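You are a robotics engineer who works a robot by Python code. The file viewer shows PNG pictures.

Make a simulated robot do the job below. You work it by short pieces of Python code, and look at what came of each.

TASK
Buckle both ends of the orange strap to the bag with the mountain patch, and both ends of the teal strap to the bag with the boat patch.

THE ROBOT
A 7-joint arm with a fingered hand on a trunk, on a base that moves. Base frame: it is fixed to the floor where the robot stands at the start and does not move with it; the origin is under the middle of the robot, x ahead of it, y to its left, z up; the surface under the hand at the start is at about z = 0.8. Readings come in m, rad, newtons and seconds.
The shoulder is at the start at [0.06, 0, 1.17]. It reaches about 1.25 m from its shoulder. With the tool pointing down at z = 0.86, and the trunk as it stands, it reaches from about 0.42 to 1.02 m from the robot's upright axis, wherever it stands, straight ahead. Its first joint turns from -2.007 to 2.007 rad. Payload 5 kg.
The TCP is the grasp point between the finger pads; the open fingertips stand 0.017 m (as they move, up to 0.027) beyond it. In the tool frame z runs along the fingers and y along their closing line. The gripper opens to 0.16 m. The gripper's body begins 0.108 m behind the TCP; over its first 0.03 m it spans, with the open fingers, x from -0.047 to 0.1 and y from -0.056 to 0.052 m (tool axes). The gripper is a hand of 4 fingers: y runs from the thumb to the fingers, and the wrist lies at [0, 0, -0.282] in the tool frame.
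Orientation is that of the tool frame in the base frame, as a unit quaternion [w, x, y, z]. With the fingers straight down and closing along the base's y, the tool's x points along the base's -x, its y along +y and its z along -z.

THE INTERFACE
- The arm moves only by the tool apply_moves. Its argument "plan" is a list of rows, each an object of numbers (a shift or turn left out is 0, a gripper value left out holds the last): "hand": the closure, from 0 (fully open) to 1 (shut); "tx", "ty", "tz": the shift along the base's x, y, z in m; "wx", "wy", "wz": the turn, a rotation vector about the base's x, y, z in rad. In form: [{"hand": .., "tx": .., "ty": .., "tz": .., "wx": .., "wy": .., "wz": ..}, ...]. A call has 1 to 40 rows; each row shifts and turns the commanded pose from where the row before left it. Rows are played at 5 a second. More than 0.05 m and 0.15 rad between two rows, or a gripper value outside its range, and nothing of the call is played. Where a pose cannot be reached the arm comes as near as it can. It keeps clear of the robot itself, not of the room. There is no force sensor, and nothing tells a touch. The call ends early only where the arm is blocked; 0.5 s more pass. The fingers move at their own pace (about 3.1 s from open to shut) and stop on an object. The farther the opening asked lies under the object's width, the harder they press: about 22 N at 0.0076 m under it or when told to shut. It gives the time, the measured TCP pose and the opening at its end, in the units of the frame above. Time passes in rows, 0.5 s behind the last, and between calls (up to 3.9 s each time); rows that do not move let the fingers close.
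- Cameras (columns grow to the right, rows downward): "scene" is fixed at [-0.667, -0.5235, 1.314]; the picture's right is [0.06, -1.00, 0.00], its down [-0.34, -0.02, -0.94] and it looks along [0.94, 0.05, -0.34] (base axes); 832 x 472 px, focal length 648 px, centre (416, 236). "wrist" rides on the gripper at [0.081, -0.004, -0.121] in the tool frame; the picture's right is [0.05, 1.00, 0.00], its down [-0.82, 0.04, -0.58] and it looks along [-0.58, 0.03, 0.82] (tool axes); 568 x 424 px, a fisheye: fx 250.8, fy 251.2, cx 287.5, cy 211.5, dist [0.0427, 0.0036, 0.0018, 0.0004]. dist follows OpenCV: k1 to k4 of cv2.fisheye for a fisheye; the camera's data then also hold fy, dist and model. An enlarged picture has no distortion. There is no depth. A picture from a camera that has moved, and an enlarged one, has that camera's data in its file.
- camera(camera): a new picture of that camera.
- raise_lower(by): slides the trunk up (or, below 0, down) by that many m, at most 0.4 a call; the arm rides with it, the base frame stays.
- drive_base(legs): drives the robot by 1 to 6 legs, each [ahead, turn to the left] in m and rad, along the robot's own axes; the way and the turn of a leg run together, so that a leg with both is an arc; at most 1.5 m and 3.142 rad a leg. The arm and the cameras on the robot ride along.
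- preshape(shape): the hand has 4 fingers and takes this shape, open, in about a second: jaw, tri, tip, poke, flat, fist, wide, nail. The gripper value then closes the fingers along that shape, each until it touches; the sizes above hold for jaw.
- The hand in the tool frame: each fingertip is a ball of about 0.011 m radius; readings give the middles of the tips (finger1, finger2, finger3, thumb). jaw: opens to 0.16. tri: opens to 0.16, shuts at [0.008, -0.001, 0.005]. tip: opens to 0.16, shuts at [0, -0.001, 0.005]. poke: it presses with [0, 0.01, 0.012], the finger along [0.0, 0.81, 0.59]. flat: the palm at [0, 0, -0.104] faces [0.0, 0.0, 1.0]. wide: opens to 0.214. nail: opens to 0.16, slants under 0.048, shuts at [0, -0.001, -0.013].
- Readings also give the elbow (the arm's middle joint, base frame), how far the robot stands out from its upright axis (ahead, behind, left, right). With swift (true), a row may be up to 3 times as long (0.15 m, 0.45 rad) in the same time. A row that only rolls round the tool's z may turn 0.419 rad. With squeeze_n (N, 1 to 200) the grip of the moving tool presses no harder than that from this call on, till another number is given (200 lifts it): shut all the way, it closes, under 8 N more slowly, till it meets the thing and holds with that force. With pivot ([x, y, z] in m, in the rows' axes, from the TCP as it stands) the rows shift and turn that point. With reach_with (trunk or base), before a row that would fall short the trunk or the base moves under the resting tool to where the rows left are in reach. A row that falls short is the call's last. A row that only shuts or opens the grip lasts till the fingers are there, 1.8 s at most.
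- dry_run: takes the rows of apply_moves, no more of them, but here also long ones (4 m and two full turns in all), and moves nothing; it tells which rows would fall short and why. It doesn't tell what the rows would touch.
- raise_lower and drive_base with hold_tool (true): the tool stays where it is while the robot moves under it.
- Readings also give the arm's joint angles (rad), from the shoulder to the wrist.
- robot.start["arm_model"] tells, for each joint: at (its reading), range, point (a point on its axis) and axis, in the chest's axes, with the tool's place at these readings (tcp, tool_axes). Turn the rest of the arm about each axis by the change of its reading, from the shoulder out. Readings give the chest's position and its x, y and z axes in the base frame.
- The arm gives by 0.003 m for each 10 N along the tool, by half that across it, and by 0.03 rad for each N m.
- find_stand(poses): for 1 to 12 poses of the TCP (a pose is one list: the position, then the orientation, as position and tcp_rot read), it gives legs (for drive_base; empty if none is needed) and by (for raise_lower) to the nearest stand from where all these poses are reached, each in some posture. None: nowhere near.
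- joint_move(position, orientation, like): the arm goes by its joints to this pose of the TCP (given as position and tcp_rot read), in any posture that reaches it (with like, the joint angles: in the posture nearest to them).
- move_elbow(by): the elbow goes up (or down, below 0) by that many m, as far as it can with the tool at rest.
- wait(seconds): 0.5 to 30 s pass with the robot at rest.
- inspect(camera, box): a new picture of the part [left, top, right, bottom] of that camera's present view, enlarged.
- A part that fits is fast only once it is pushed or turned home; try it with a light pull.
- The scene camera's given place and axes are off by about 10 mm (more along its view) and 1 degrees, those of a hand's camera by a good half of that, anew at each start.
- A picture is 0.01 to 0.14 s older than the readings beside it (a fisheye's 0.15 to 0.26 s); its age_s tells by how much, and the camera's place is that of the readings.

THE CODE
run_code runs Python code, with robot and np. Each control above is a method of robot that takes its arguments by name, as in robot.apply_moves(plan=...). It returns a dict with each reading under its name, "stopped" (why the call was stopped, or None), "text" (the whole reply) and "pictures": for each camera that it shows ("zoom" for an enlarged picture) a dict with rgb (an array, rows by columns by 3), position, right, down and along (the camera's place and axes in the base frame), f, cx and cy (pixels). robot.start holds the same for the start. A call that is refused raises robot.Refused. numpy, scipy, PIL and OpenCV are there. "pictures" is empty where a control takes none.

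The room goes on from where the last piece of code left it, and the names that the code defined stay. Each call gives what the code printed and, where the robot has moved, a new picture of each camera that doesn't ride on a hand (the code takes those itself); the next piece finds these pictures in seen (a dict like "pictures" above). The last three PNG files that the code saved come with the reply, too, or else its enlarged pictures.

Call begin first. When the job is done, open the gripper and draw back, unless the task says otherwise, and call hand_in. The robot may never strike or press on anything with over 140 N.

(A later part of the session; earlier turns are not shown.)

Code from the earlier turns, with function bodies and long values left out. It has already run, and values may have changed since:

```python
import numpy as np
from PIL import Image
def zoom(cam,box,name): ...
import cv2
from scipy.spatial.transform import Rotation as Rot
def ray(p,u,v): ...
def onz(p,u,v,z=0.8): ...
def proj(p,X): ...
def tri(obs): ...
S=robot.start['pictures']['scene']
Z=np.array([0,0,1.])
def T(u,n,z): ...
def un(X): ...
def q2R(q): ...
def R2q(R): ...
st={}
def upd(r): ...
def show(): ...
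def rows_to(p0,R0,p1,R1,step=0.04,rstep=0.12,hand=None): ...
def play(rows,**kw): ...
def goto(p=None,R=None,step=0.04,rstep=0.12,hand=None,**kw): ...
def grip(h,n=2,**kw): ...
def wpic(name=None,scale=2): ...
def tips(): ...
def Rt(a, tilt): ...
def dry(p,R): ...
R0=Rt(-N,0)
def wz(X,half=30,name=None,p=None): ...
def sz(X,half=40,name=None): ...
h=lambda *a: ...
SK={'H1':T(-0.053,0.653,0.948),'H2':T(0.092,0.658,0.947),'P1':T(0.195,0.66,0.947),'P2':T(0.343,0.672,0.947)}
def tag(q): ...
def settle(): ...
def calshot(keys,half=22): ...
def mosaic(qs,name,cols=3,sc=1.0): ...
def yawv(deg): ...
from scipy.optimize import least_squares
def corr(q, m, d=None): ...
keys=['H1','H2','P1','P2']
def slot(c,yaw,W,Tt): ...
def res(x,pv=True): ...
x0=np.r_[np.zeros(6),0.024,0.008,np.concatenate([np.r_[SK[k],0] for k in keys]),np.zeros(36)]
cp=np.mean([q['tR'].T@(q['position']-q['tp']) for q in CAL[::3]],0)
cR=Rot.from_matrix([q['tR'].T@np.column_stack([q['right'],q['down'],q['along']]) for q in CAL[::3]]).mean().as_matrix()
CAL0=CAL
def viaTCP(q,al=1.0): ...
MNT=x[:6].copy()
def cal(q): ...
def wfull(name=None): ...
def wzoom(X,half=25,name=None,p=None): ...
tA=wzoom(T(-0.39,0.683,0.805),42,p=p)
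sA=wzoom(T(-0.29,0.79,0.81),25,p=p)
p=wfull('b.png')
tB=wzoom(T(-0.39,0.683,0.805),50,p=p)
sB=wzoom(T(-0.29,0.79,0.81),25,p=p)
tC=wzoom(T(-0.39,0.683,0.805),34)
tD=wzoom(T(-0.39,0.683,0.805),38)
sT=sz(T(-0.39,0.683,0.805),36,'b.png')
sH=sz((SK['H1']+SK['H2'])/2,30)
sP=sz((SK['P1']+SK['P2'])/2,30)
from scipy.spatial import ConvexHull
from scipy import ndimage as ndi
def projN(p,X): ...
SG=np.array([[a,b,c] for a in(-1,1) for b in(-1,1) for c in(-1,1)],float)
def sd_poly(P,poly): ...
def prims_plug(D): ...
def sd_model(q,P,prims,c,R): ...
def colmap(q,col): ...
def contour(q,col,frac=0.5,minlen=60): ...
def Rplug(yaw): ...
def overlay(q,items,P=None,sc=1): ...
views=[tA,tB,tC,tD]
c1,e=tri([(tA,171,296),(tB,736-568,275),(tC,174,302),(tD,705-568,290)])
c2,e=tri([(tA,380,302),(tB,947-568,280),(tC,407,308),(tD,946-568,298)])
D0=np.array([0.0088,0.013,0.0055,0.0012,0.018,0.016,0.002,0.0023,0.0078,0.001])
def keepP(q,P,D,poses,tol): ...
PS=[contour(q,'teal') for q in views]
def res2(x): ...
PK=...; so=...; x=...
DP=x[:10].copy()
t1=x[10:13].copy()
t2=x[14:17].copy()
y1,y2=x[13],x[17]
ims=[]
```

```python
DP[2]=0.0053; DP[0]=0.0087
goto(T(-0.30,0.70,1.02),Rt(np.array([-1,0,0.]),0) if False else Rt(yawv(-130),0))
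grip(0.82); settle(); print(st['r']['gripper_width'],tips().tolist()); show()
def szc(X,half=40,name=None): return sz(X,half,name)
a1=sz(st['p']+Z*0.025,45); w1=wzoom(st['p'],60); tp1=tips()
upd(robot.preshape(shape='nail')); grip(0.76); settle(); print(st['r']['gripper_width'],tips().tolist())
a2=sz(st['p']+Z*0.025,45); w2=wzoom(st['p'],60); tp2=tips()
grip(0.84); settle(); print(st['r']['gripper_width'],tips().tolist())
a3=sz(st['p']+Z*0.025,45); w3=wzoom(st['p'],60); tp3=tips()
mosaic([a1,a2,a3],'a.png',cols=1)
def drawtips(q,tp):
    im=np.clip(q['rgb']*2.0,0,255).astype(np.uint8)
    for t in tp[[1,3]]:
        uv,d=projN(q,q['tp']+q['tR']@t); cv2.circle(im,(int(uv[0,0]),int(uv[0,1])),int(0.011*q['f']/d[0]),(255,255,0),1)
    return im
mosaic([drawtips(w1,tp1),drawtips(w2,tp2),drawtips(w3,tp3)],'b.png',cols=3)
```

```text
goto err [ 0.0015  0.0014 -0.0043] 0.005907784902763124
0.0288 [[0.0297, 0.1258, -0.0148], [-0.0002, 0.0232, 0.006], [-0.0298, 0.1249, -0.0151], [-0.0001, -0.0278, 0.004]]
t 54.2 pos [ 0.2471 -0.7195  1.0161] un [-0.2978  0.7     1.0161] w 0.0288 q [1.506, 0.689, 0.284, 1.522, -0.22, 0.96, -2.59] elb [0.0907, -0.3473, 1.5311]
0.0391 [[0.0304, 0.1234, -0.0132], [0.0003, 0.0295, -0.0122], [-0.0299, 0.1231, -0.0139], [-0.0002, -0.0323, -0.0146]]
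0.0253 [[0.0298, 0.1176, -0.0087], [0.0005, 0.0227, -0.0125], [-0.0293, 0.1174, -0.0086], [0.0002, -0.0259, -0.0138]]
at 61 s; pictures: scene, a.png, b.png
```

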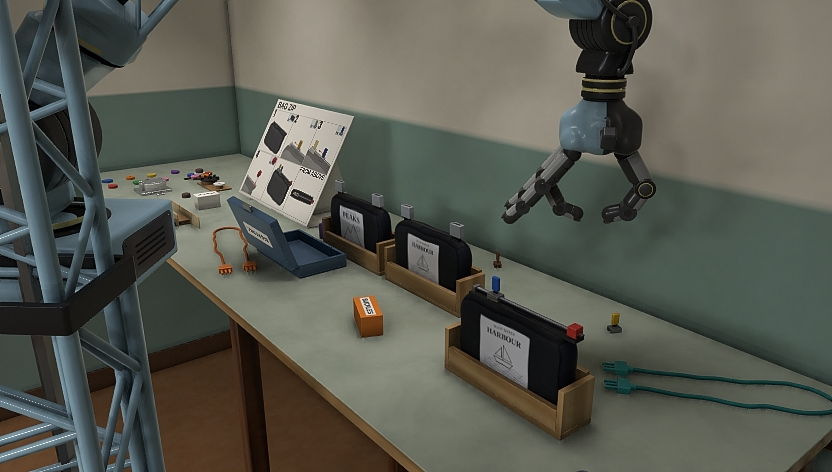

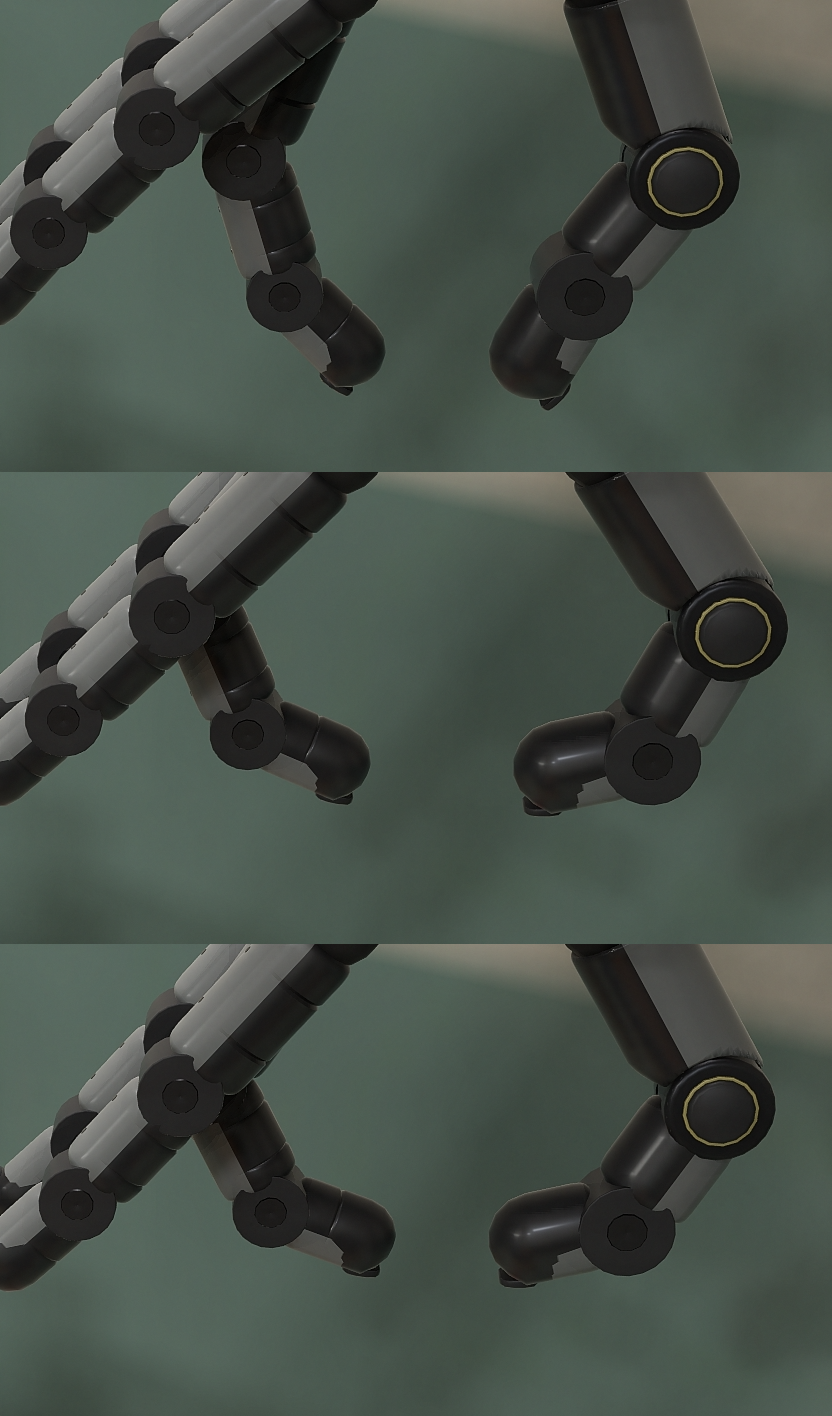

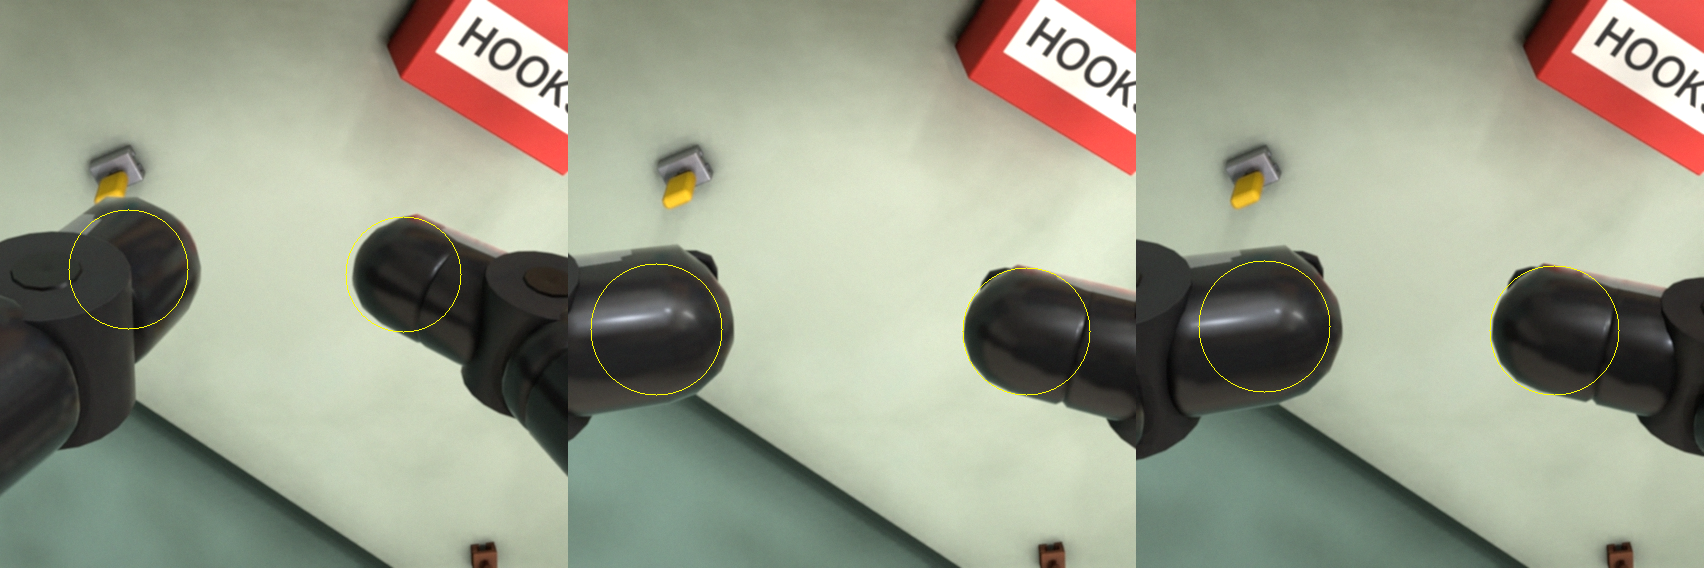

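```python
upd(robot.preshape(shape='tip'))
grip(0.785,squeeze_n=10)
def est():
    # best estimate of the tool pose from TCP reading and camera pose
    p=wpic(); Rc=np.column_stack([p['right'],p['down'],p['along']])@cR.T
    Rm=Rot.from_matrix([st['R'],Rc]).mean(weights=[0.6,0.4]).as_matrix()
    return 0.6*st['p']+0.4*(p['position']-Rm@cp),Rm
def nudge(dp=np.zeros(3),w=np.zeros(3),step=0.01,rstep=0.05,**kw):
    return play(rows_to(np.zeros(3),np.eye(3),np.array(dp,float),Rot.from_rotvec(w).as_matrix(),step,rstep),**kw)
def fine(p,R,n=2,tol=0.0007):
    for i in range(n+1):
        pe,Re=est(); dp=p-pe; w=Rot.from_matrix(R@Re.T).as_rotvec()
        if (np.linalg.norm(dp)<tol and np.linalg.norm(w)<0.008) or i==n: break
        nudge(dp,w)
    print('fine: left',un(dp)*1000,np.degrees(w))
def grasp_pose(c,yaw,th,z):
    R=Rt(yawv(yaw),np.radians(th)); p=c-R@np.array([0,-0.0013,0.005]); p[2]=z; return p,R
TH=32
pg,Rg=grasp_pose(t1,y1,TH,0.8195)
goto(pg+Z*0.10,Rg); goto(pg+Z*0.025,Rg,step=0.015); fine(pg+Z*0.025,Rg); show(); print(tips().tolist())
wfull('a.png'); q=wzoom(t1+Z*0.008,55,'b.png'); sz(t1+Z*0.03,45,'c.png')
```

```text
fine: left [ 0.1409 -0.11    0.665 ] [ 0.1063 -0.0854  0.3584]
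t 71.3 pos [ 0.1415 -0.7668  0.8448] un [-0.4079  0.6645  0.8448] w 0.0348 q [1.496, 1.281, -0.033, 0.799, 0.148, 1.606, -1.379] elb [0.0961, -0.4903, 1.271]
[[0.0292, 0.1254, -0.0149], [0.0003, 0.028, 0.0058], [-0.0302, 0.1243, -0.0151], [0.0003, -0.0296, 0.0045]]
at 71 s; pictures: scene, a.png, b.png, c.png
```

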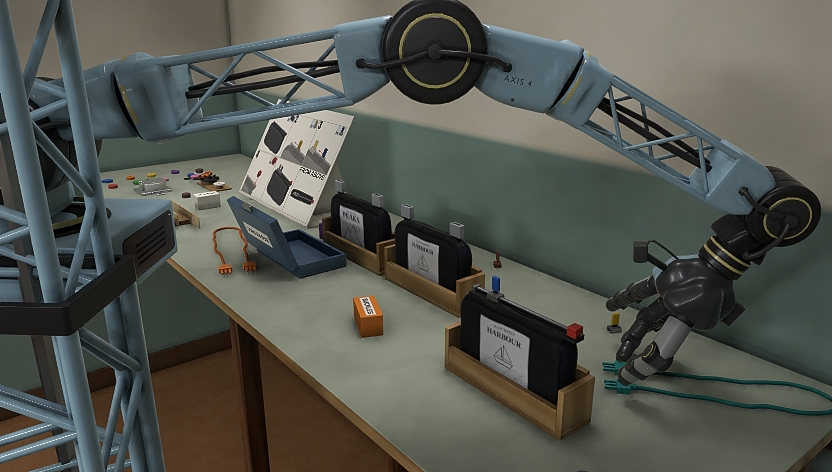

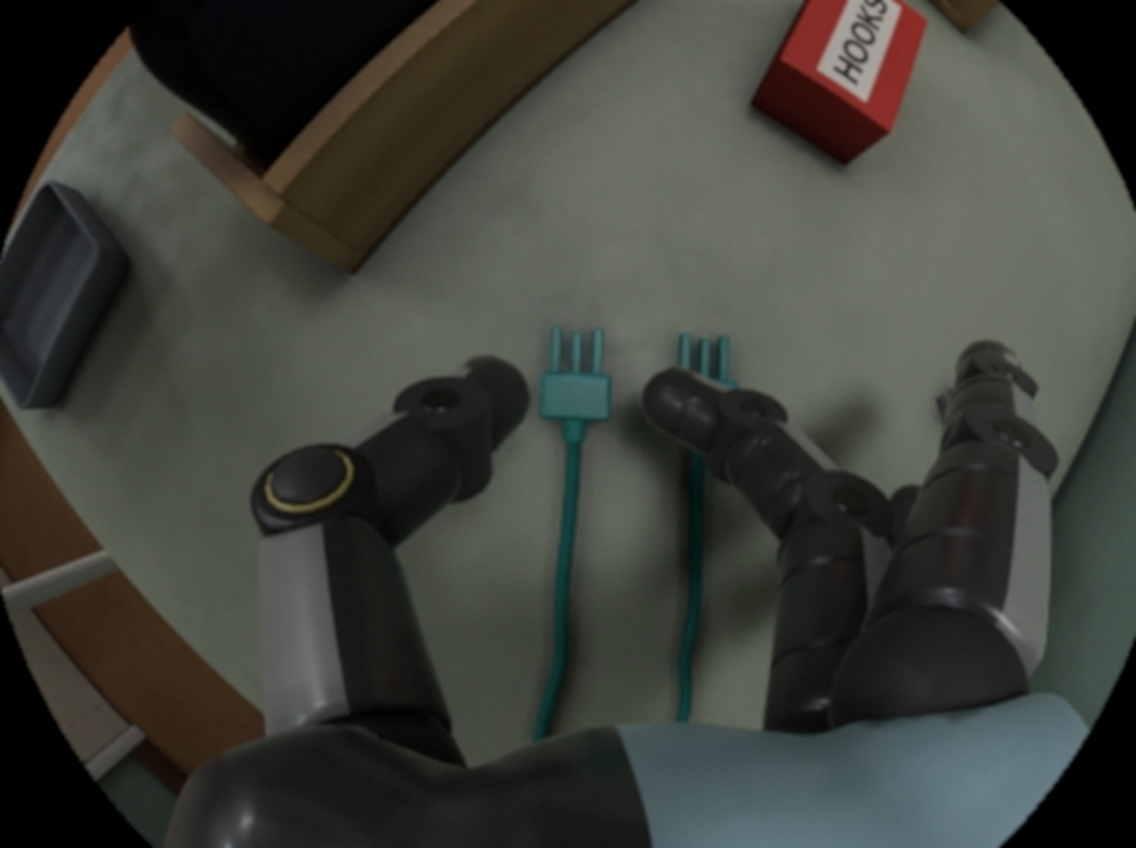

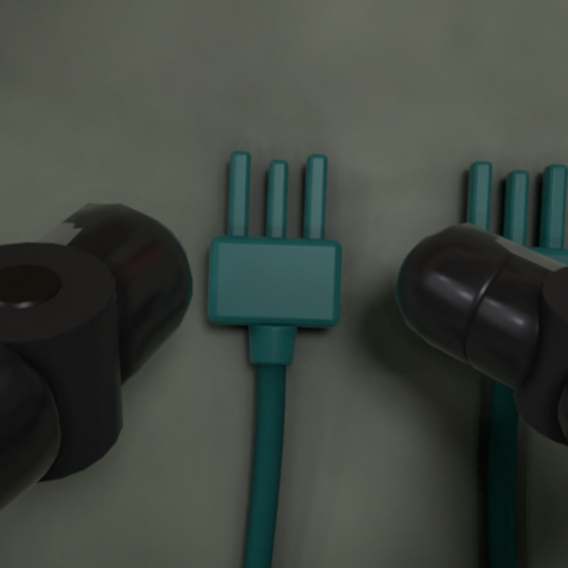

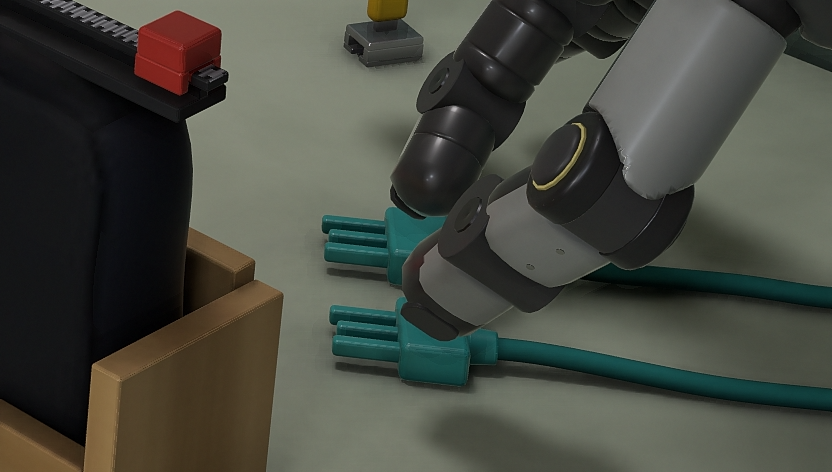

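```python
yv=Rg[:,1]
nudge(-Z*0.019-yv*0.001,step=0.006)
for i in range(4):
    pe,Re=est(); print(un(pe-pg)*1000,tips()[[1,3]].tolist())
    nudge(-Z*0.002)
pe,Re=est(); print(un(pe-pg)*1000,tips()[[1,3]].tolist())
q=wzoom(t1+Z*0.008,55,'b.png'); sz(t1+Z*0.02,30,'c.png')
```

```text
[ 0.5999 -0.8939  4.4169] [[-0.0001, 0.0269, 0.0062], [0.0003, -0.0296, 0.0045]]
[ 0.3092 -0.8053  4.0967] [[-0.0001, 0.0269, 0.0062], [0.0003, -0.0296, 0.0045]]
[-0.3475 -1.248   1.298 ] [[-0.0001, 0.0267, 0.0059], [0.0003, -0.0296, 0.0045]]
[-0.205  -0.3643 -0.0822] [[0.0001, 0.0271, 0.0058], [0.0003, -0.0296, 0.0045]]
[-0.3658 -0.2498 -0.8684] [[-0.0004, 0.0278, 0.006], [0.0003, -0.0296, 0.0045]]
at 76 s; pictures: scene, b.png, c.png
```

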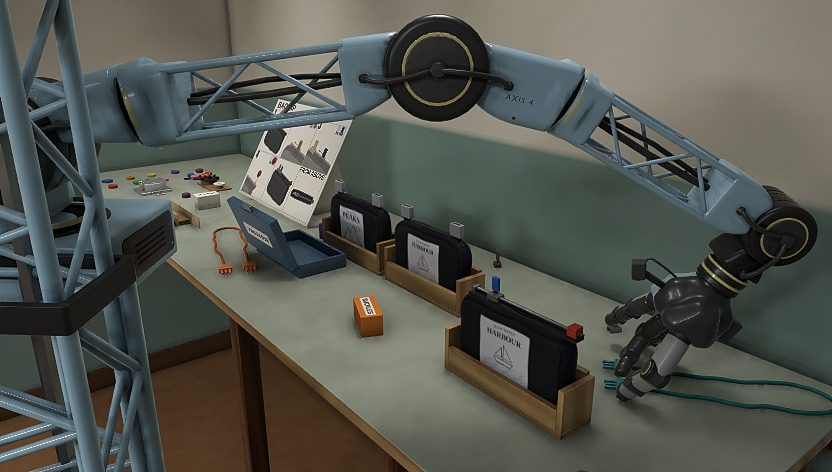

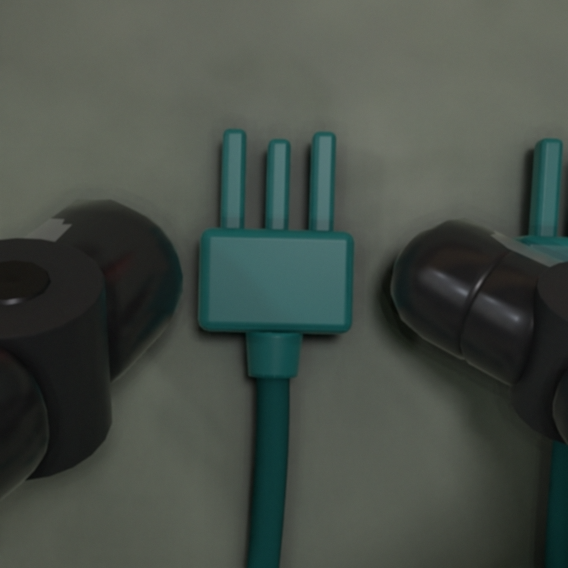

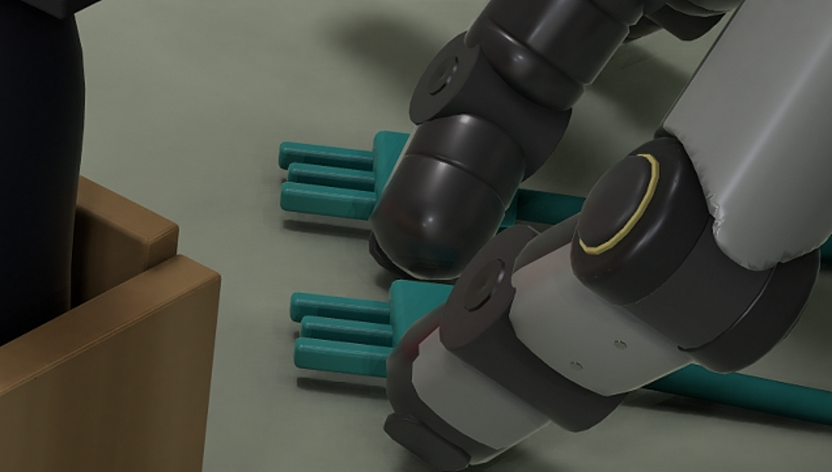

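```python
nudge(-Z*0.0015)
pe,Re=est(); print(un(pe-pg)*1000,tips()[[1,3]].tolist())
grip(0.83,n=2,squeeze_n=8); print(st['r']['gripper_width'],tips()[[1,3]].tolist())
grip(1.0,n=4); print(st['r']['gripper_width'],tips()[[1,3]].tolist())
pe,Re=est(); print(un(pe-pg)*1000)
q=wzoom(t1+Z*0.008,55,'b.png'); sz(t1+Z*0.02,30,'c.png')
```

```text
[-1.2543 -0.6279 -0.2177] [[0.0002, 0.0283, 0.0067], [0.0, -0.0292, 0.0048]]
0.0263 [[-0.0003, 0.0208, 0.0053], [0.0002, -0.026, 0.0041]]
0.0257 [[0.0004, 0.0198, 0.0041], [-0.0002, -0.0253, 0.0044]]
[-0.8777  0.5385 -0.0584]
at 79 s; pictures: scene, b.png, c.png
```

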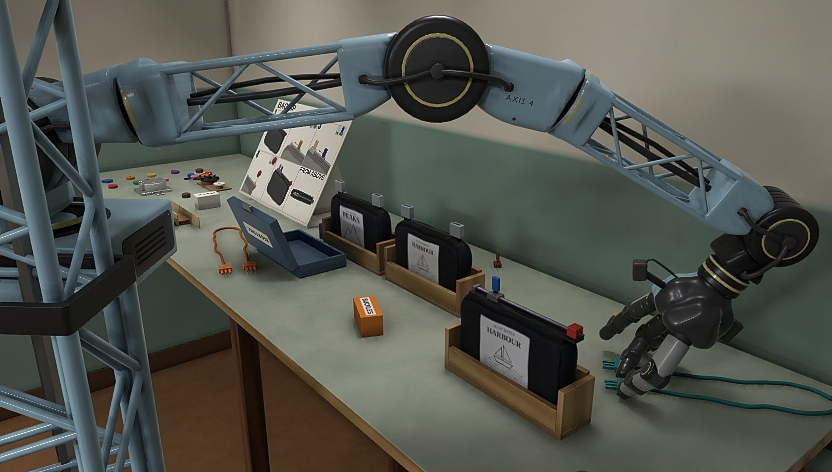

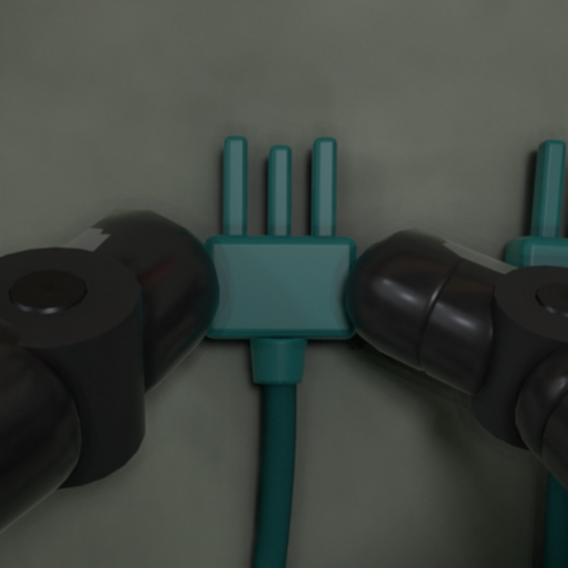

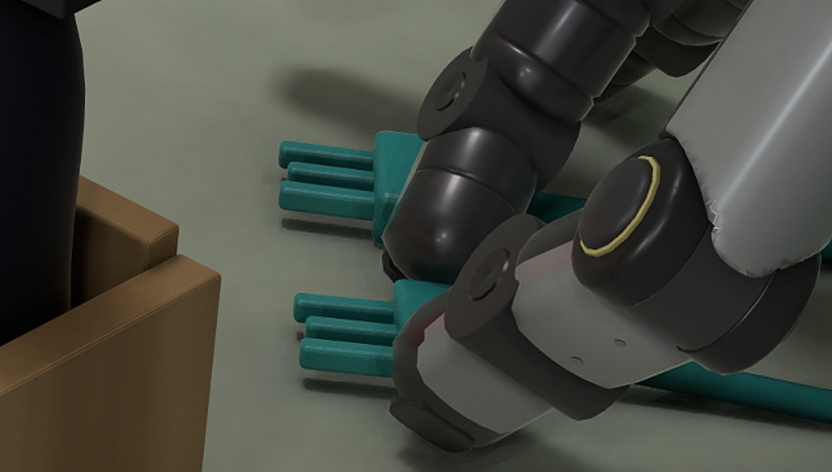

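```python
print(tips().tolist())
nudge(Z*0.02,step=0.005)
print(st['r']['gripper_width'],tips().tolist())
q=wzoom(t1+Z*0.028,55,'b.png'); sz(t1+Z*0.035,30,'c.png')
```

```text
[[0.0289, 0.1018, 0.0008], [0.0004, 0.0198, 0.0041], [-0.0301, 0.1113, -0.0052], [-0.0002, -0.0253, 0.0044]]
0.0207 [[0.03, 0.1075, -0.0021], [0.0003, 0.0163, 0.0036], [-0.0306, 0.107, -0.0015], [0.0003, -0.0199, 0.0026]]
at 81 s; pictures: scene, b.png, c.png
```

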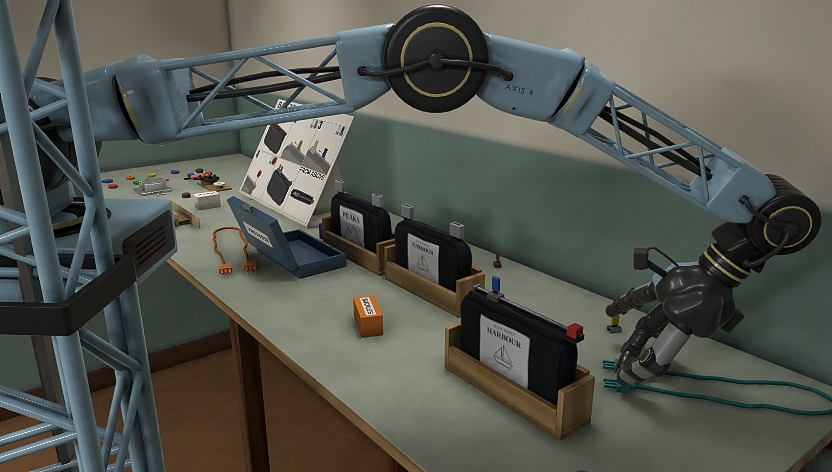

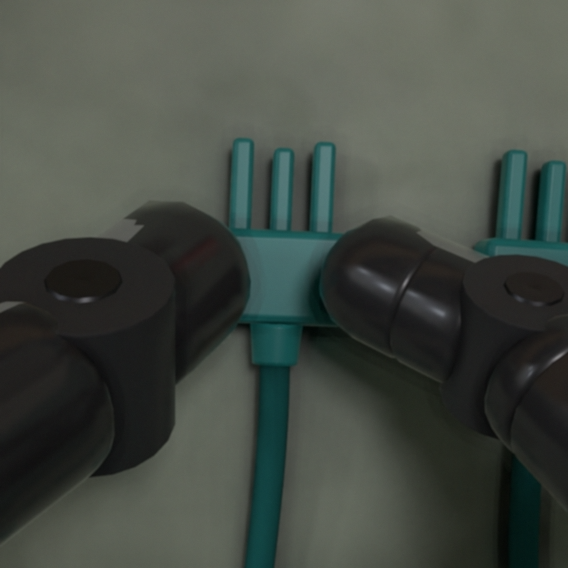

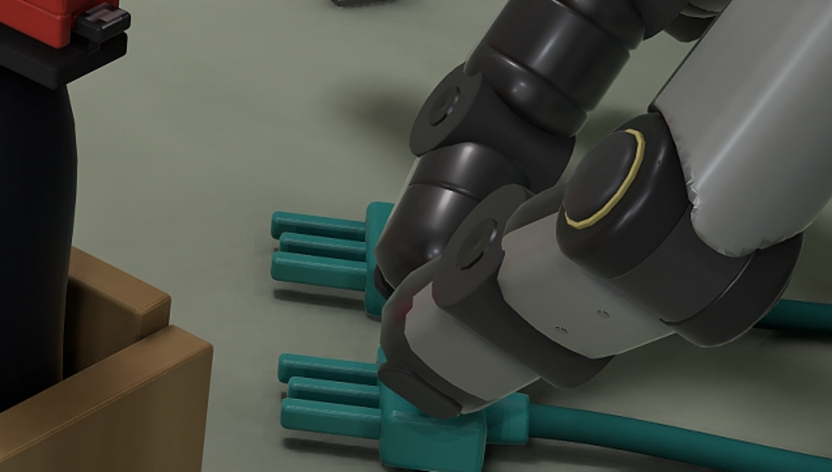

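```python
grip(0.78,squeeze_n=200)
nudge(Z*0.06,step=0.02)
goto(T(-0.38,0.70,1.03),Rt(yawv(-38),0))
goto(None,Rt(yawv(52),0)); goto(T(-0.375,0.70,1.0),Rt(yawv(141),0)); show()
def fit_flat(q,col,c,yaw,tols=(25,10,4),free=False):
    P=contour(q,col); x=np.r_[c[:2],yaw]; 
    for tol in tols:
        K=keepP(q,P,DP,[(np.r_[x[:2],c[2]],Rplug(x[2]))],tol)
        so=least_squares(lambda x: sd_model(q,K,prims_plug(DP),np.r_[x[:2],c[2]],Rplug(x[2])),x,x_scale=[1e-3,1e-3,1],loss='cauchy',f_scale=max(1,tol/4)); x=so.x
    c=np.r_[x[:2],c[2]]
    print('fit',un(c),x[2],len(K),'mad',np.median(np.abs(so.fun)))
    return c,x[2],overlay(q,[(prims_plug(DP),c,Rplug(x[2]))],K)
t1[2]=t2[2]=0.8056
goto(T(-0.375,0.70,0.90),Rt(yawv(141),0)); settle(); show()
q=wzoom((t1+t2)/2,50); t1n,y1n,i1=fit_flat(q,'teal',t1,y1); t2n,y2n,i2=fit_flat(q,'teal',t2,y2)
mosaic([i1,i2],'a.png'); wfull('b.png')
```

```text
goto err [0.0025 0.     0.0028] 0.0098761238094296
t 90.7 pos [ 0.1922 -0.7711  1.0028] un [-0.3731  0.7016  1.0028] w 0.0344 q [0.96, 0.892, -0.759, 1.395, 0.646, 1.115, 1.473] elb [0.2677, -0.352, 1.4601]
t 92.2 pos [ 0.1875 -0.7704  0.9009] un [-0.3762  0.698   0.9009] w 0.0344 q [0.986, 0.993, -0.698, 1.436, 0.707, 0.967, 1.435] elb [0.2779, -0.3786, 1.4144]
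fit [-0.4021  0.6597  0.8056] -46.41499992825082 190 mad 1.7418388669199918
fit [-0.3704  0.7022  0.8056] -45.85868713073994 189 mad 1.7492034721849334
at 92 s; pictures: scene, a.png, b.png
```

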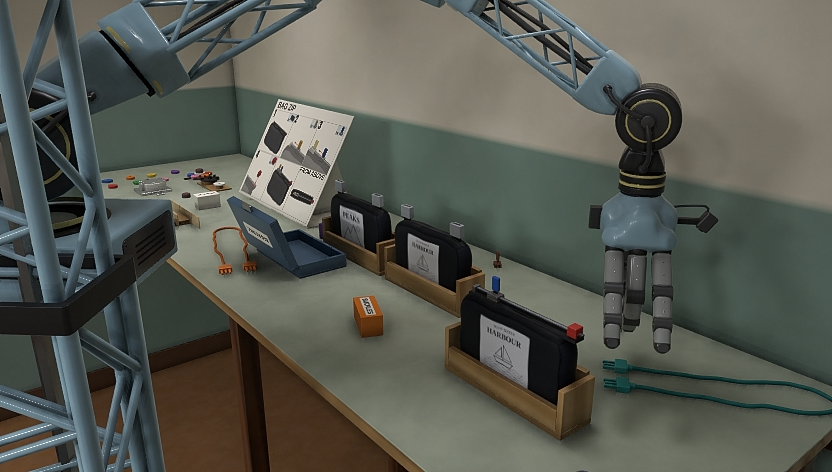

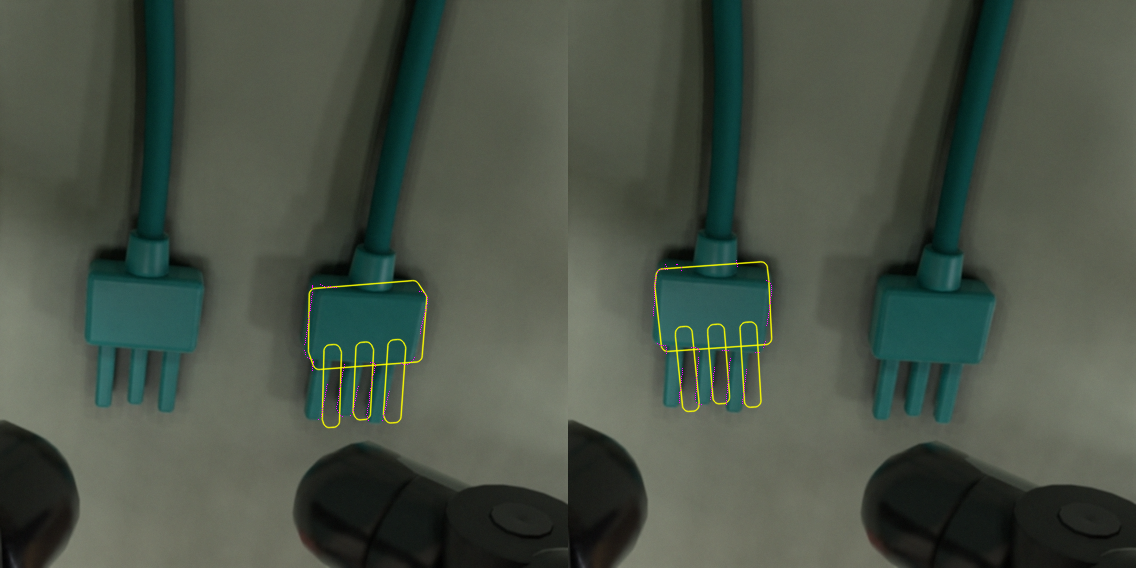

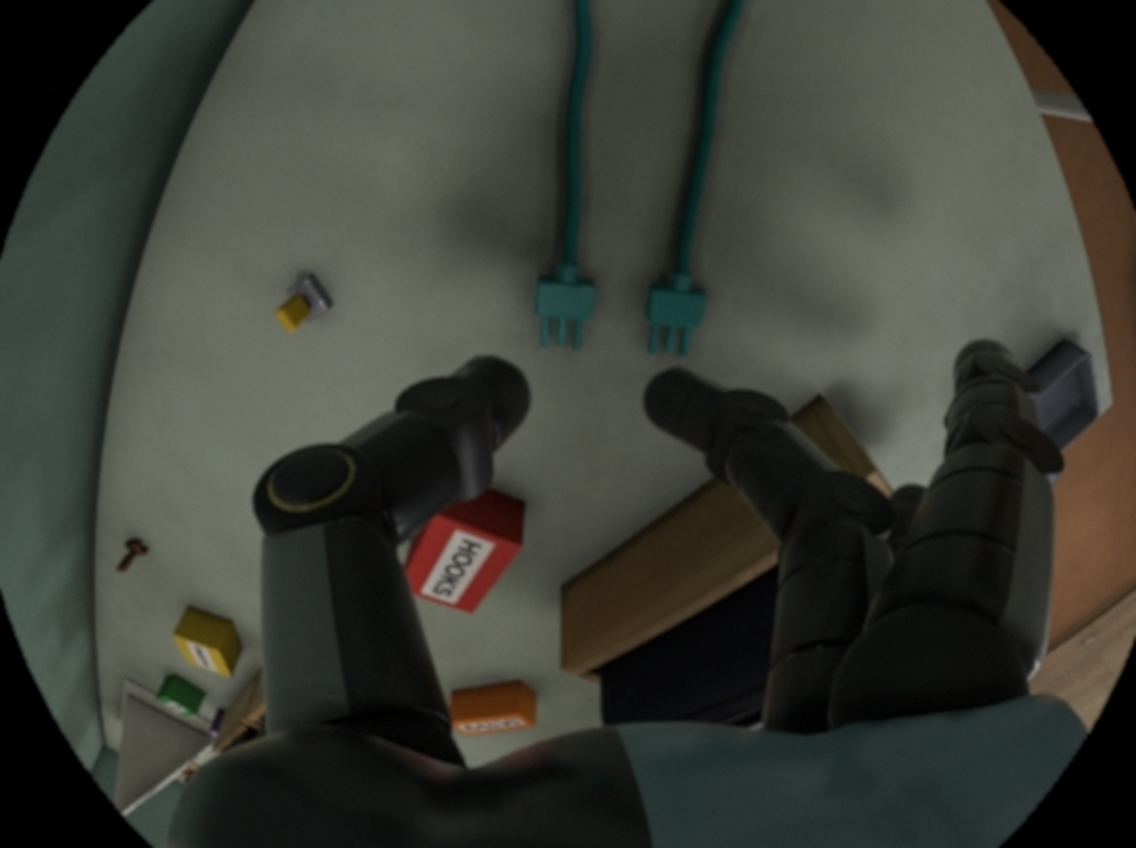

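```python
def model_mask(q,prims,c,R,sc=1):
    im=np.zeros(q['rgb'].shape[:2],np.uint8); an=np.linspace(0,2*np.pi,12)
    for V_,r in prims:
        uv,d=projN(q,V_@R.T+c); rp=r*q['f']/d.mean()
        pts=(uv[:,None,:]+rp*np.c_[np.cos(an),np.sin(an)][None]).reshape(-1,2); hl=pts[ConvexHull(pts).vertices]
        cv2.fillConvexPoly(im,np.round((hl-0.5)*16).astype(np.int32),1,cv2.LINE_8,4)
    return im
def coarse(q,col,c,R,win=80):
    m=colmap(q,col); msk=(m>np.percentile(m,99)*0.5).astype(np.float32)
    M=model_mask(q,prims_plug(DP),c,R); ring=cv2.dilate(M,np.ones((15,15),np.uint8))-M
    Tm=M.astype(np.float32)-ring*1.0
    ys,xs=np.nonzero(M|ring); y0,y1_,x0_,x1_=ys.min(),ys.max()+1,xs.min(),xs.max()+1
    pad=cv2.copyMakeBorder(msk,win,win,win,win,cv2.BORDER_CONSTANT,value=0)
    sc=cv2.matchTemplate(pad[y0:y1_+2*win,x0_:x1_+2*win],Tm[y0:y1_,x0_:x1_],cv2.TM_CCORR)
    j,i=np.unravel_index(sc.argmax(),sc.shape)
    return np.array([i-win,j-win]),sc.max()/M.sum()
def fit_flat(q,col,c,yaw,dy=(-12,-8,-4,0,4,8,12),win=80):
    best=max([(*coarse(q,col,c,Rplug(yaw+d),win)[::-1],yaw+d) for d in dy],key=lambda t:t[0])
    uv=projN(q,c)[0][0]+best[1]; c=onz(q,uv[0],uv[1],c[2]); yaw=best[2]
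    P=contour(q,col); x=np.r_[c[:2],yaw]
    for tol in (8,4):
        K=keepP(q,P,DP,[(np.r_[x[:2],c[2]],Rplug(x[2]))],tol)
        so=least_squares(lambda x: sd_model(q,K,prims_plug(DP),np.r_[x[:2],c[2]],Rplug(x[2])),x,x_scale=[1e-3,1e-3,1],loss='cauchy',f_scale=1); x=so.x
    c=np.r_[x[:2],c[2]]
    print('fit',un(c),x[2],len(K),'mad',np.median(np.abs(so.fun)),'score',best[0])
    return c,x[2],overlay(q,[(prims_plug(DP),c,Rplug(x[2]))],K)
t1n,y1n,i1=fit_flat(q,'teal',t1,y1); t2n,y2n,i2=fit_flat(q,'teal',t2,y2)
print(un(t2n-t2)*1000)
mosaic([i1,i2],'a.png')
```

```text
Traceback (most recent call last):
  File "code20", line 28, in <module>
    t1n,y1n,i1=fit_flat(q,'teal',t1,y1); t2n,y2n,i2=fit_flat(q,'teal',t2,y2)
               ~~~~~~~~^^^^^^^^^^^^^^^^
  File "code20", line 19, in fit_flat
    best=max([(*coarse(q,col,c,Rplug(yaw+d),win)[::-1],yaw+d) for d in dy],key=lambda t:t[0])
                ~~~~~~^^^^^^^^^^^^^^^^^^^^^^^^^^
  File "code20", line 15, in coarse
    sc=cv2.matchTemplate(pad[y0:y1_+2*win,x0_:x1_+2*win],Tm[y0:y1_,x0_:x1_],cv2.TM_CCORR)
cv2.error: OpenCV(4.12.0) /io/opencv/modules/imgproc/src/templmatch.cpp:1168: error: (-215:Assertion failed) (depth == CV_8U || depth == CV_32F) && type == _templ.type() && _img.dims() <= 2 in function 'matchTemplate'
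at 92 s; pictures: none, as the robot has not moved
```

```python
def coarse(q,col,c,R,win=80):
    m=colmap(q,col); msk=(m>np.percentile(m,99)*0.5).astype(np.float32)
    M=model_mask(q,prims_plug(DP),c,R); ring=cv2.dilate(M,np.ones((15,15),np.uint8))-M
    Tm=M.astype(np.float32)-ring.astype(np.float32)
    ys,xs=np.nonzero(M|ring); y0,y1_,x0_,x1_=ys.min(),ys.max()+1,xs.min(),xs.max()+1
    pad=cv2.copyMakeBorder(msk,win,win,win,win,cv2.BORDER_CONSTANT,value=0)
    sc=cv2.matchTemplate(pad[y0:y1_+2*win,x0_:x1_+2*win],Tm[y0:y1_,x0_:x1_],cv2.TM_CCORR)
    j,i=np.unravel_index(sc.argmax(),sc.shape)
    return np.array([i-win,j-win]),sc.max()/M.sum()
t1n,y1n,i1=fit_flat(q,'teal',t1,y1); t2n,y2n,i2=fit_flat(q,'teal',t2,y2)
print(un(t2n-t2)*1000)
mosaic([i1,i2],'a.png')
```

```text
fit [-0.4024  0.661   0.8056] -37.6291772773346 286 mad 0.3836396160780704 score 0.8722226493426617
fit [-0.3698  0.7026  0.8056] -36.54867948197048 295 mad 0.42171846162282556 score 0.8833254231925328
[5.2877 2.5555 0.    ]
at 92 s; pictures: a.png
```

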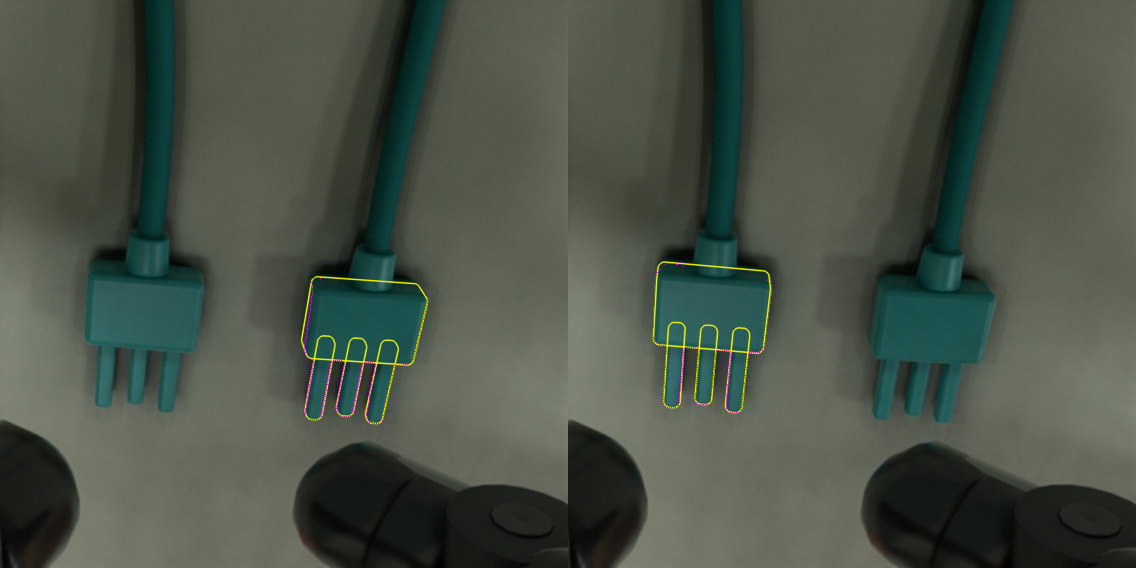

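```python
sT2=sz(T(-0.39,0.683,0.805),36)
mosaic([sT,sT2],'a.png',cols=1)
# scene calibration from slot corners and plug outline
obs=[(sH,'H1',(675,337)),(sH,'H2',(285,194.5)),(sH,'P1',(51,108)),(sP,'P2',(330,691.5-472)),(sP,'P1',(625,801-472))]
def scorr(q,m):
    o=dict(q); o['position']=q['position']+m[:3]; dR=Rot.from_rotvec(m[3:]).as_matrix()
    for k in['right','down','along']: o[k]=dR@q[k]
    return o
def rs(m):
    r=[]
    for q_,k,uv in obs: r+=list((proj(scorr(q_,m),SK[k])-uv)/2)
    r+=list((proj(scorr(sT,m),t1+Z*0.0053)-(457,287))/4)+list((proj(scorr(sT,m),t2+Z*0.0053)-(441,172))/4)
    return np.r_[r,m[:3]/0.012,m[3:]/0.02]
so=least_squares(rs,np.zeros(6),x_scale=1e-3); MS=so.x; print(MS,so.fun)
for s_ in(sT,sT2):
    for c,y_ in((t1,y1),(t2,y2)): fit_flat(scorr(s_,MS),'teal',c,y_,dy=(-3,0,3),win=25)
```

```text
[-0.016   0.008   0.0029  0.0013 -0.0074  0.0029] [-0.3864  0.2547  0.1399 -0.1568  0.115   0.0911  0.3136  0.2475 -0.385  -0.5089  0.2793  0.1383  0.1429 -0.0236 -1.3326  0.6652  0.2378  0.0665
 -0.3724  0.1436]
fit [-0.4059  0.6613  0.8056] -38.73571672328543 225 mad 0.6643235818450126 score 0.9588291817577057
fit [-0.3747  0.7003  0.8056] -38.51514050814199 212 mad 0.6360157838423564 score 0.9500999666777741
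fit [-0.404   0.6623  0.8056] -37.99651383902006 221 mad 0.5409950640062879 score 0.9561682312070368
fit [-0.3717  0.7038  0.8056] -36.396223536944504 208 mad 0.6860962260135994 score 0.9594117647058824
at 92 s; pictures: a.png
```

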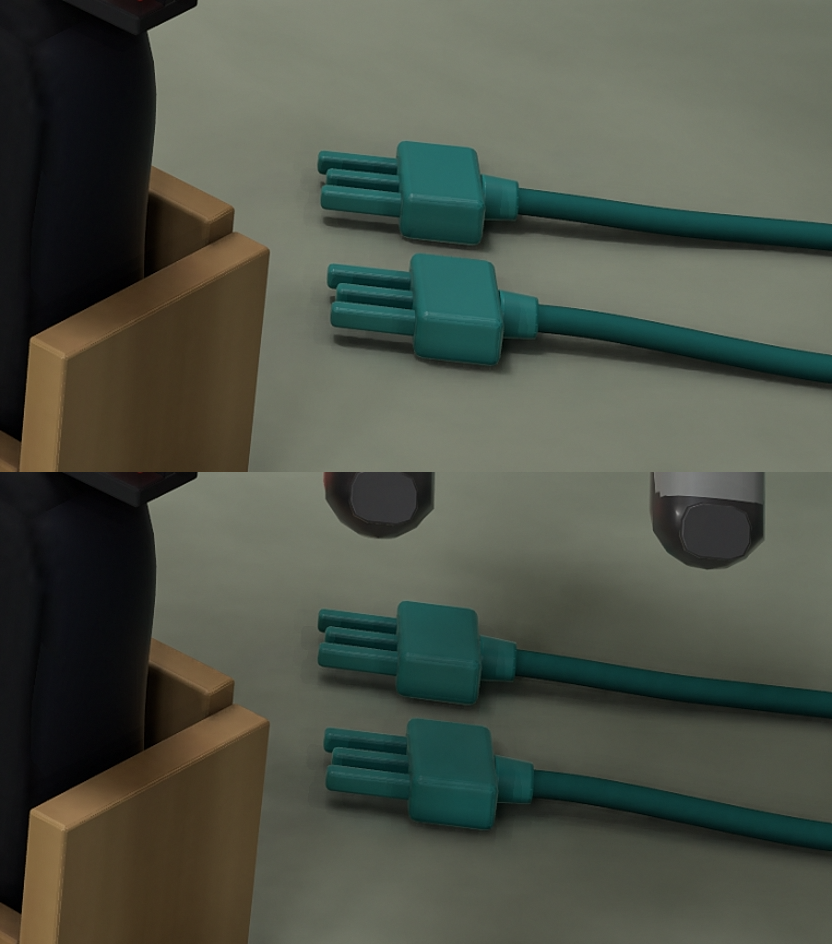

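```python
def szoom(X,half=30,name=None):
    u,v=proj(scorr(S,MS),X); hw=half*832/472
    box=[int(round(u-hw)),int(round(v-half)),int(round(u+hw)),int(round(v+half))]
    box=[max(box[0],0),max(box[1],0),min(box[2],832),min(box[3],472)]
    q=robot.inspect(camera='scene',box=box)['pictures']['zoom']
    if name: Image.fromarray(q['rgb']).save(name)
    return scorr(q,MS)
t2=T(-0.3707,0.7032,0.8056); y2=-36.5
pg,Rg=grasp_pose(t2,y2+180,0,0.8183)
goto(pg+Z*0.02,Rg,step=0.015); fine(pg+Z*0.02,Rg)
q=wzoom(t2,50); c,y_,i1=fit_flat(q,'teal',t2,y2,dy=(-3,0,3))
pg,Rg=grasp_pose(c,y_+180,0,0.8183)
fine(pg+Z*0.006-Rg[:,1]*0.001,Rg,n=1)
nudge(-Z*0.008,step=0.003)
pe,Re=est(); print(un(pe-pg)*1000,tips()[[1,3]].tolist())
grip(0.85,n=3,squeeze_n=8); print(st['r']['gripper_width'],tips().tolist())
grip(0.88,n=3); print(st['r']['gripper_width'],tips().tolist())
i2=wzoom(t2,50)
nudge(Z*0.016,step=0.004); settle(); print(st['r']['gripper_width'],tips().tolist())
i3=wzoom(t2+Z*0.014,50); mosaic([i1,i2,i3],'a.png'); szoom(t2+Z*0.014,30,'b.png')
```

```text
goto err [ 0.0015 -0.0014 -0.0027] 0.006396741410533829
fine: left [-0.3308  1.9588  0.1888] [0.2449 0.2665 0.3608]
fit [-0.3708  0.7028  0.8056] -36.08000607187906 401 mad 0.3543754564839272 score 0.9396508271090134
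fine: left [-0.1745 -0.5638 -0.4204] [-0.1489 -0.2944 -0.1033]
[ 1.2973  2.2291 -0.2408] [[-0.0008, 0.0268, 0.0064], [0.0, -0.03, 0.0039]]
0.0265 [[0.0295, 0.0987, 0.0029], [-0.0003, 0.0196, 0.0046], [-0.0301, 0.0991, 0.0029], [-0.0003, -0.0258, 0.003]]
0.026 [[0.0302, 0.0948, 0.0046], [-0.0003, 0.0196, 0.0046], [-0.0304, 0.0958, 0.0036], [-0.0003, -0.0258, 0.003]]
0.0175 [[0.0299, 0.1246, -0.0136], [-0.0003, 0.0189, 0.006], [-0.0304, 0.124, -0.0142], [-0.0003, -0.0208, 0.0044]]
at 101 s; pictures: scene, a.png, b.png
```

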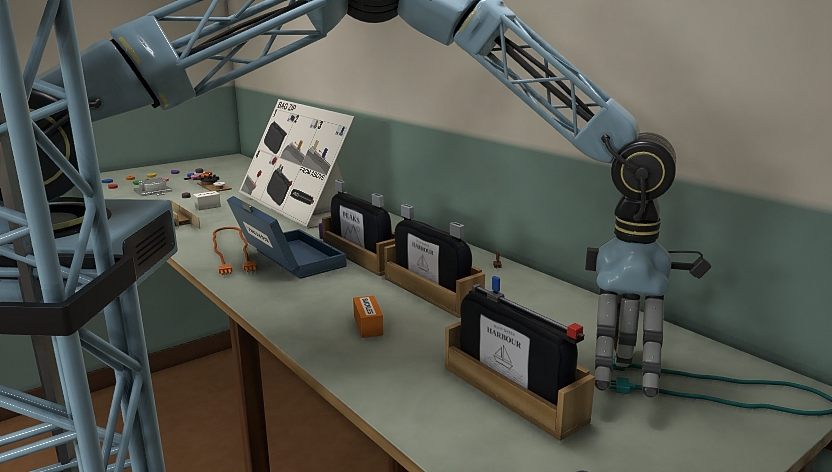

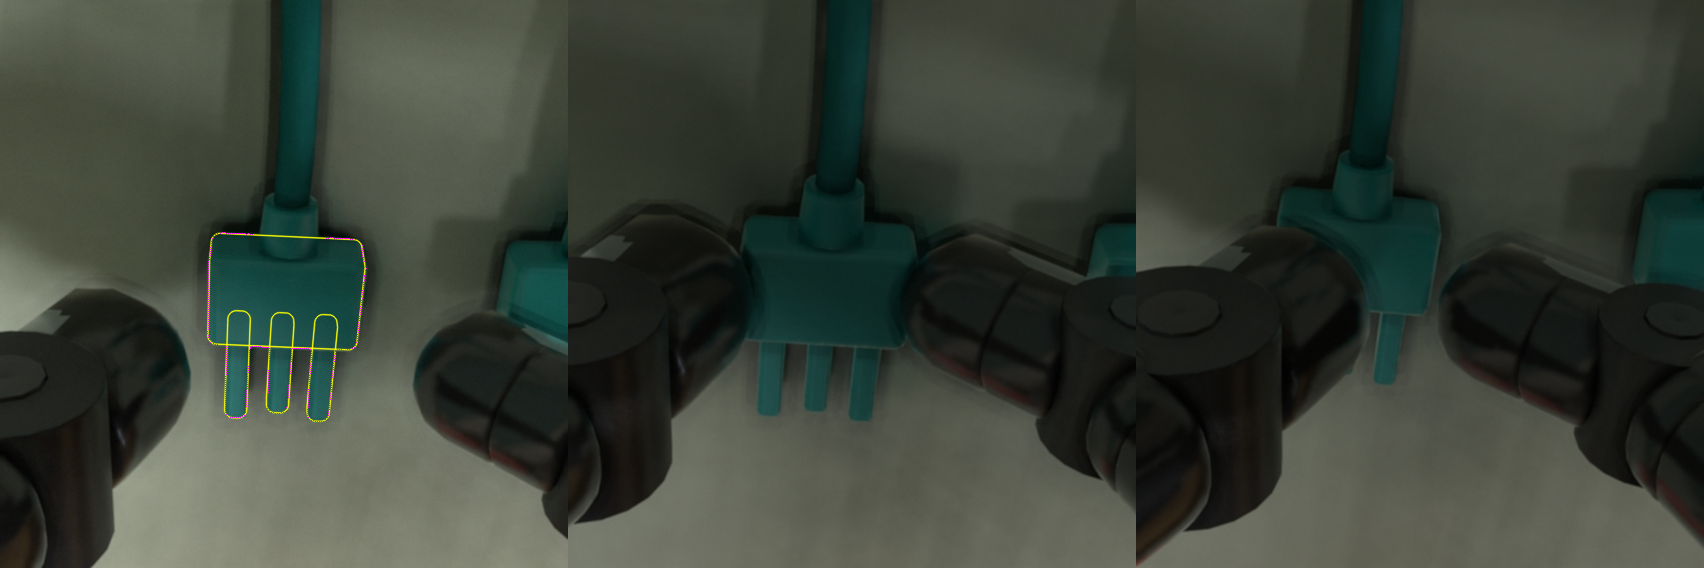

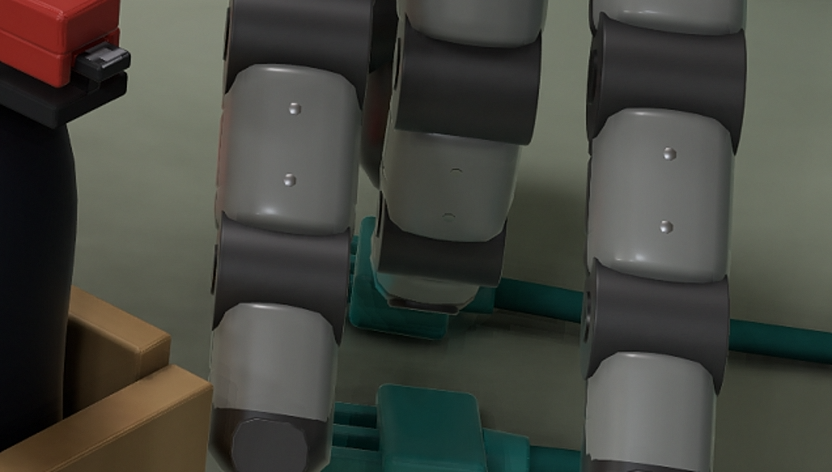

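```python
grip(0.785,squeeze_n=200); nudge(Z*0.012); settle()
q=wzoom(t2,60); t2,y2,i1=fit_flat(q,'teal',t2,y2)
pg,Rg=grasp_pose(t2,y2+180,0,0.8183)
fine(pg+Z*0.018,Rg,n=1)
fine(pg+Z*0.002,Rg,n=1)
grip(0.85,n=3,squeeze_n=4); print(st['r']['gripper_width'],tips().tolist())
nudge(-Rg[:,1]*0.028,step=0.005); print(st['r']['gripper_width'],tips().tolist())
i2=wzoom(st['p'],60)
grip(0.78,squeeze_n=200); nudge(Z*0.05); settle()
q=wzoom(t2-Rg[:,1]*0.028,60); t2,y2,i3=fit_flat(q,'teal',t2-Rg[:,1]*0.028,y2)
mosaic([i1,i2,i3],'a.png'); wfull('b.png')
```

```text
fit [-0.3644  0.7107  0.8056] -32.70633670770961 301 mad 0.42151998141836877 score 0.8864771000651183
fine: left [ 1.4055  0.0616 -0.6824] [ 0.2865 -0.1717 -0.0881]
fine: left [-2.1004  0.1559  0.2641] [-0.241   0.2841 -0.1638]
0.0224 [[0.0299, 0.1142, -0.0078], [-0.0001, 0.0203, 0.0062], [-0.0299, 0.1139, -0.0065], [-0.0005, -0.0241, 0.0043]]
0.0237 [[0.0295, 0.1186, -0.0098], [-0.0001, 0.0219, 0.0057], [-0.0299, 0.118, -0.0092], [0.0003, -0.0243, 0.0045]]
fit [-0.35    0.7344  0.8056] -28.71619513484869 290 mad 0.36756156717302524 score 0.9143477769815553
at 111 s; pictures: scene, a.png, b.png
```

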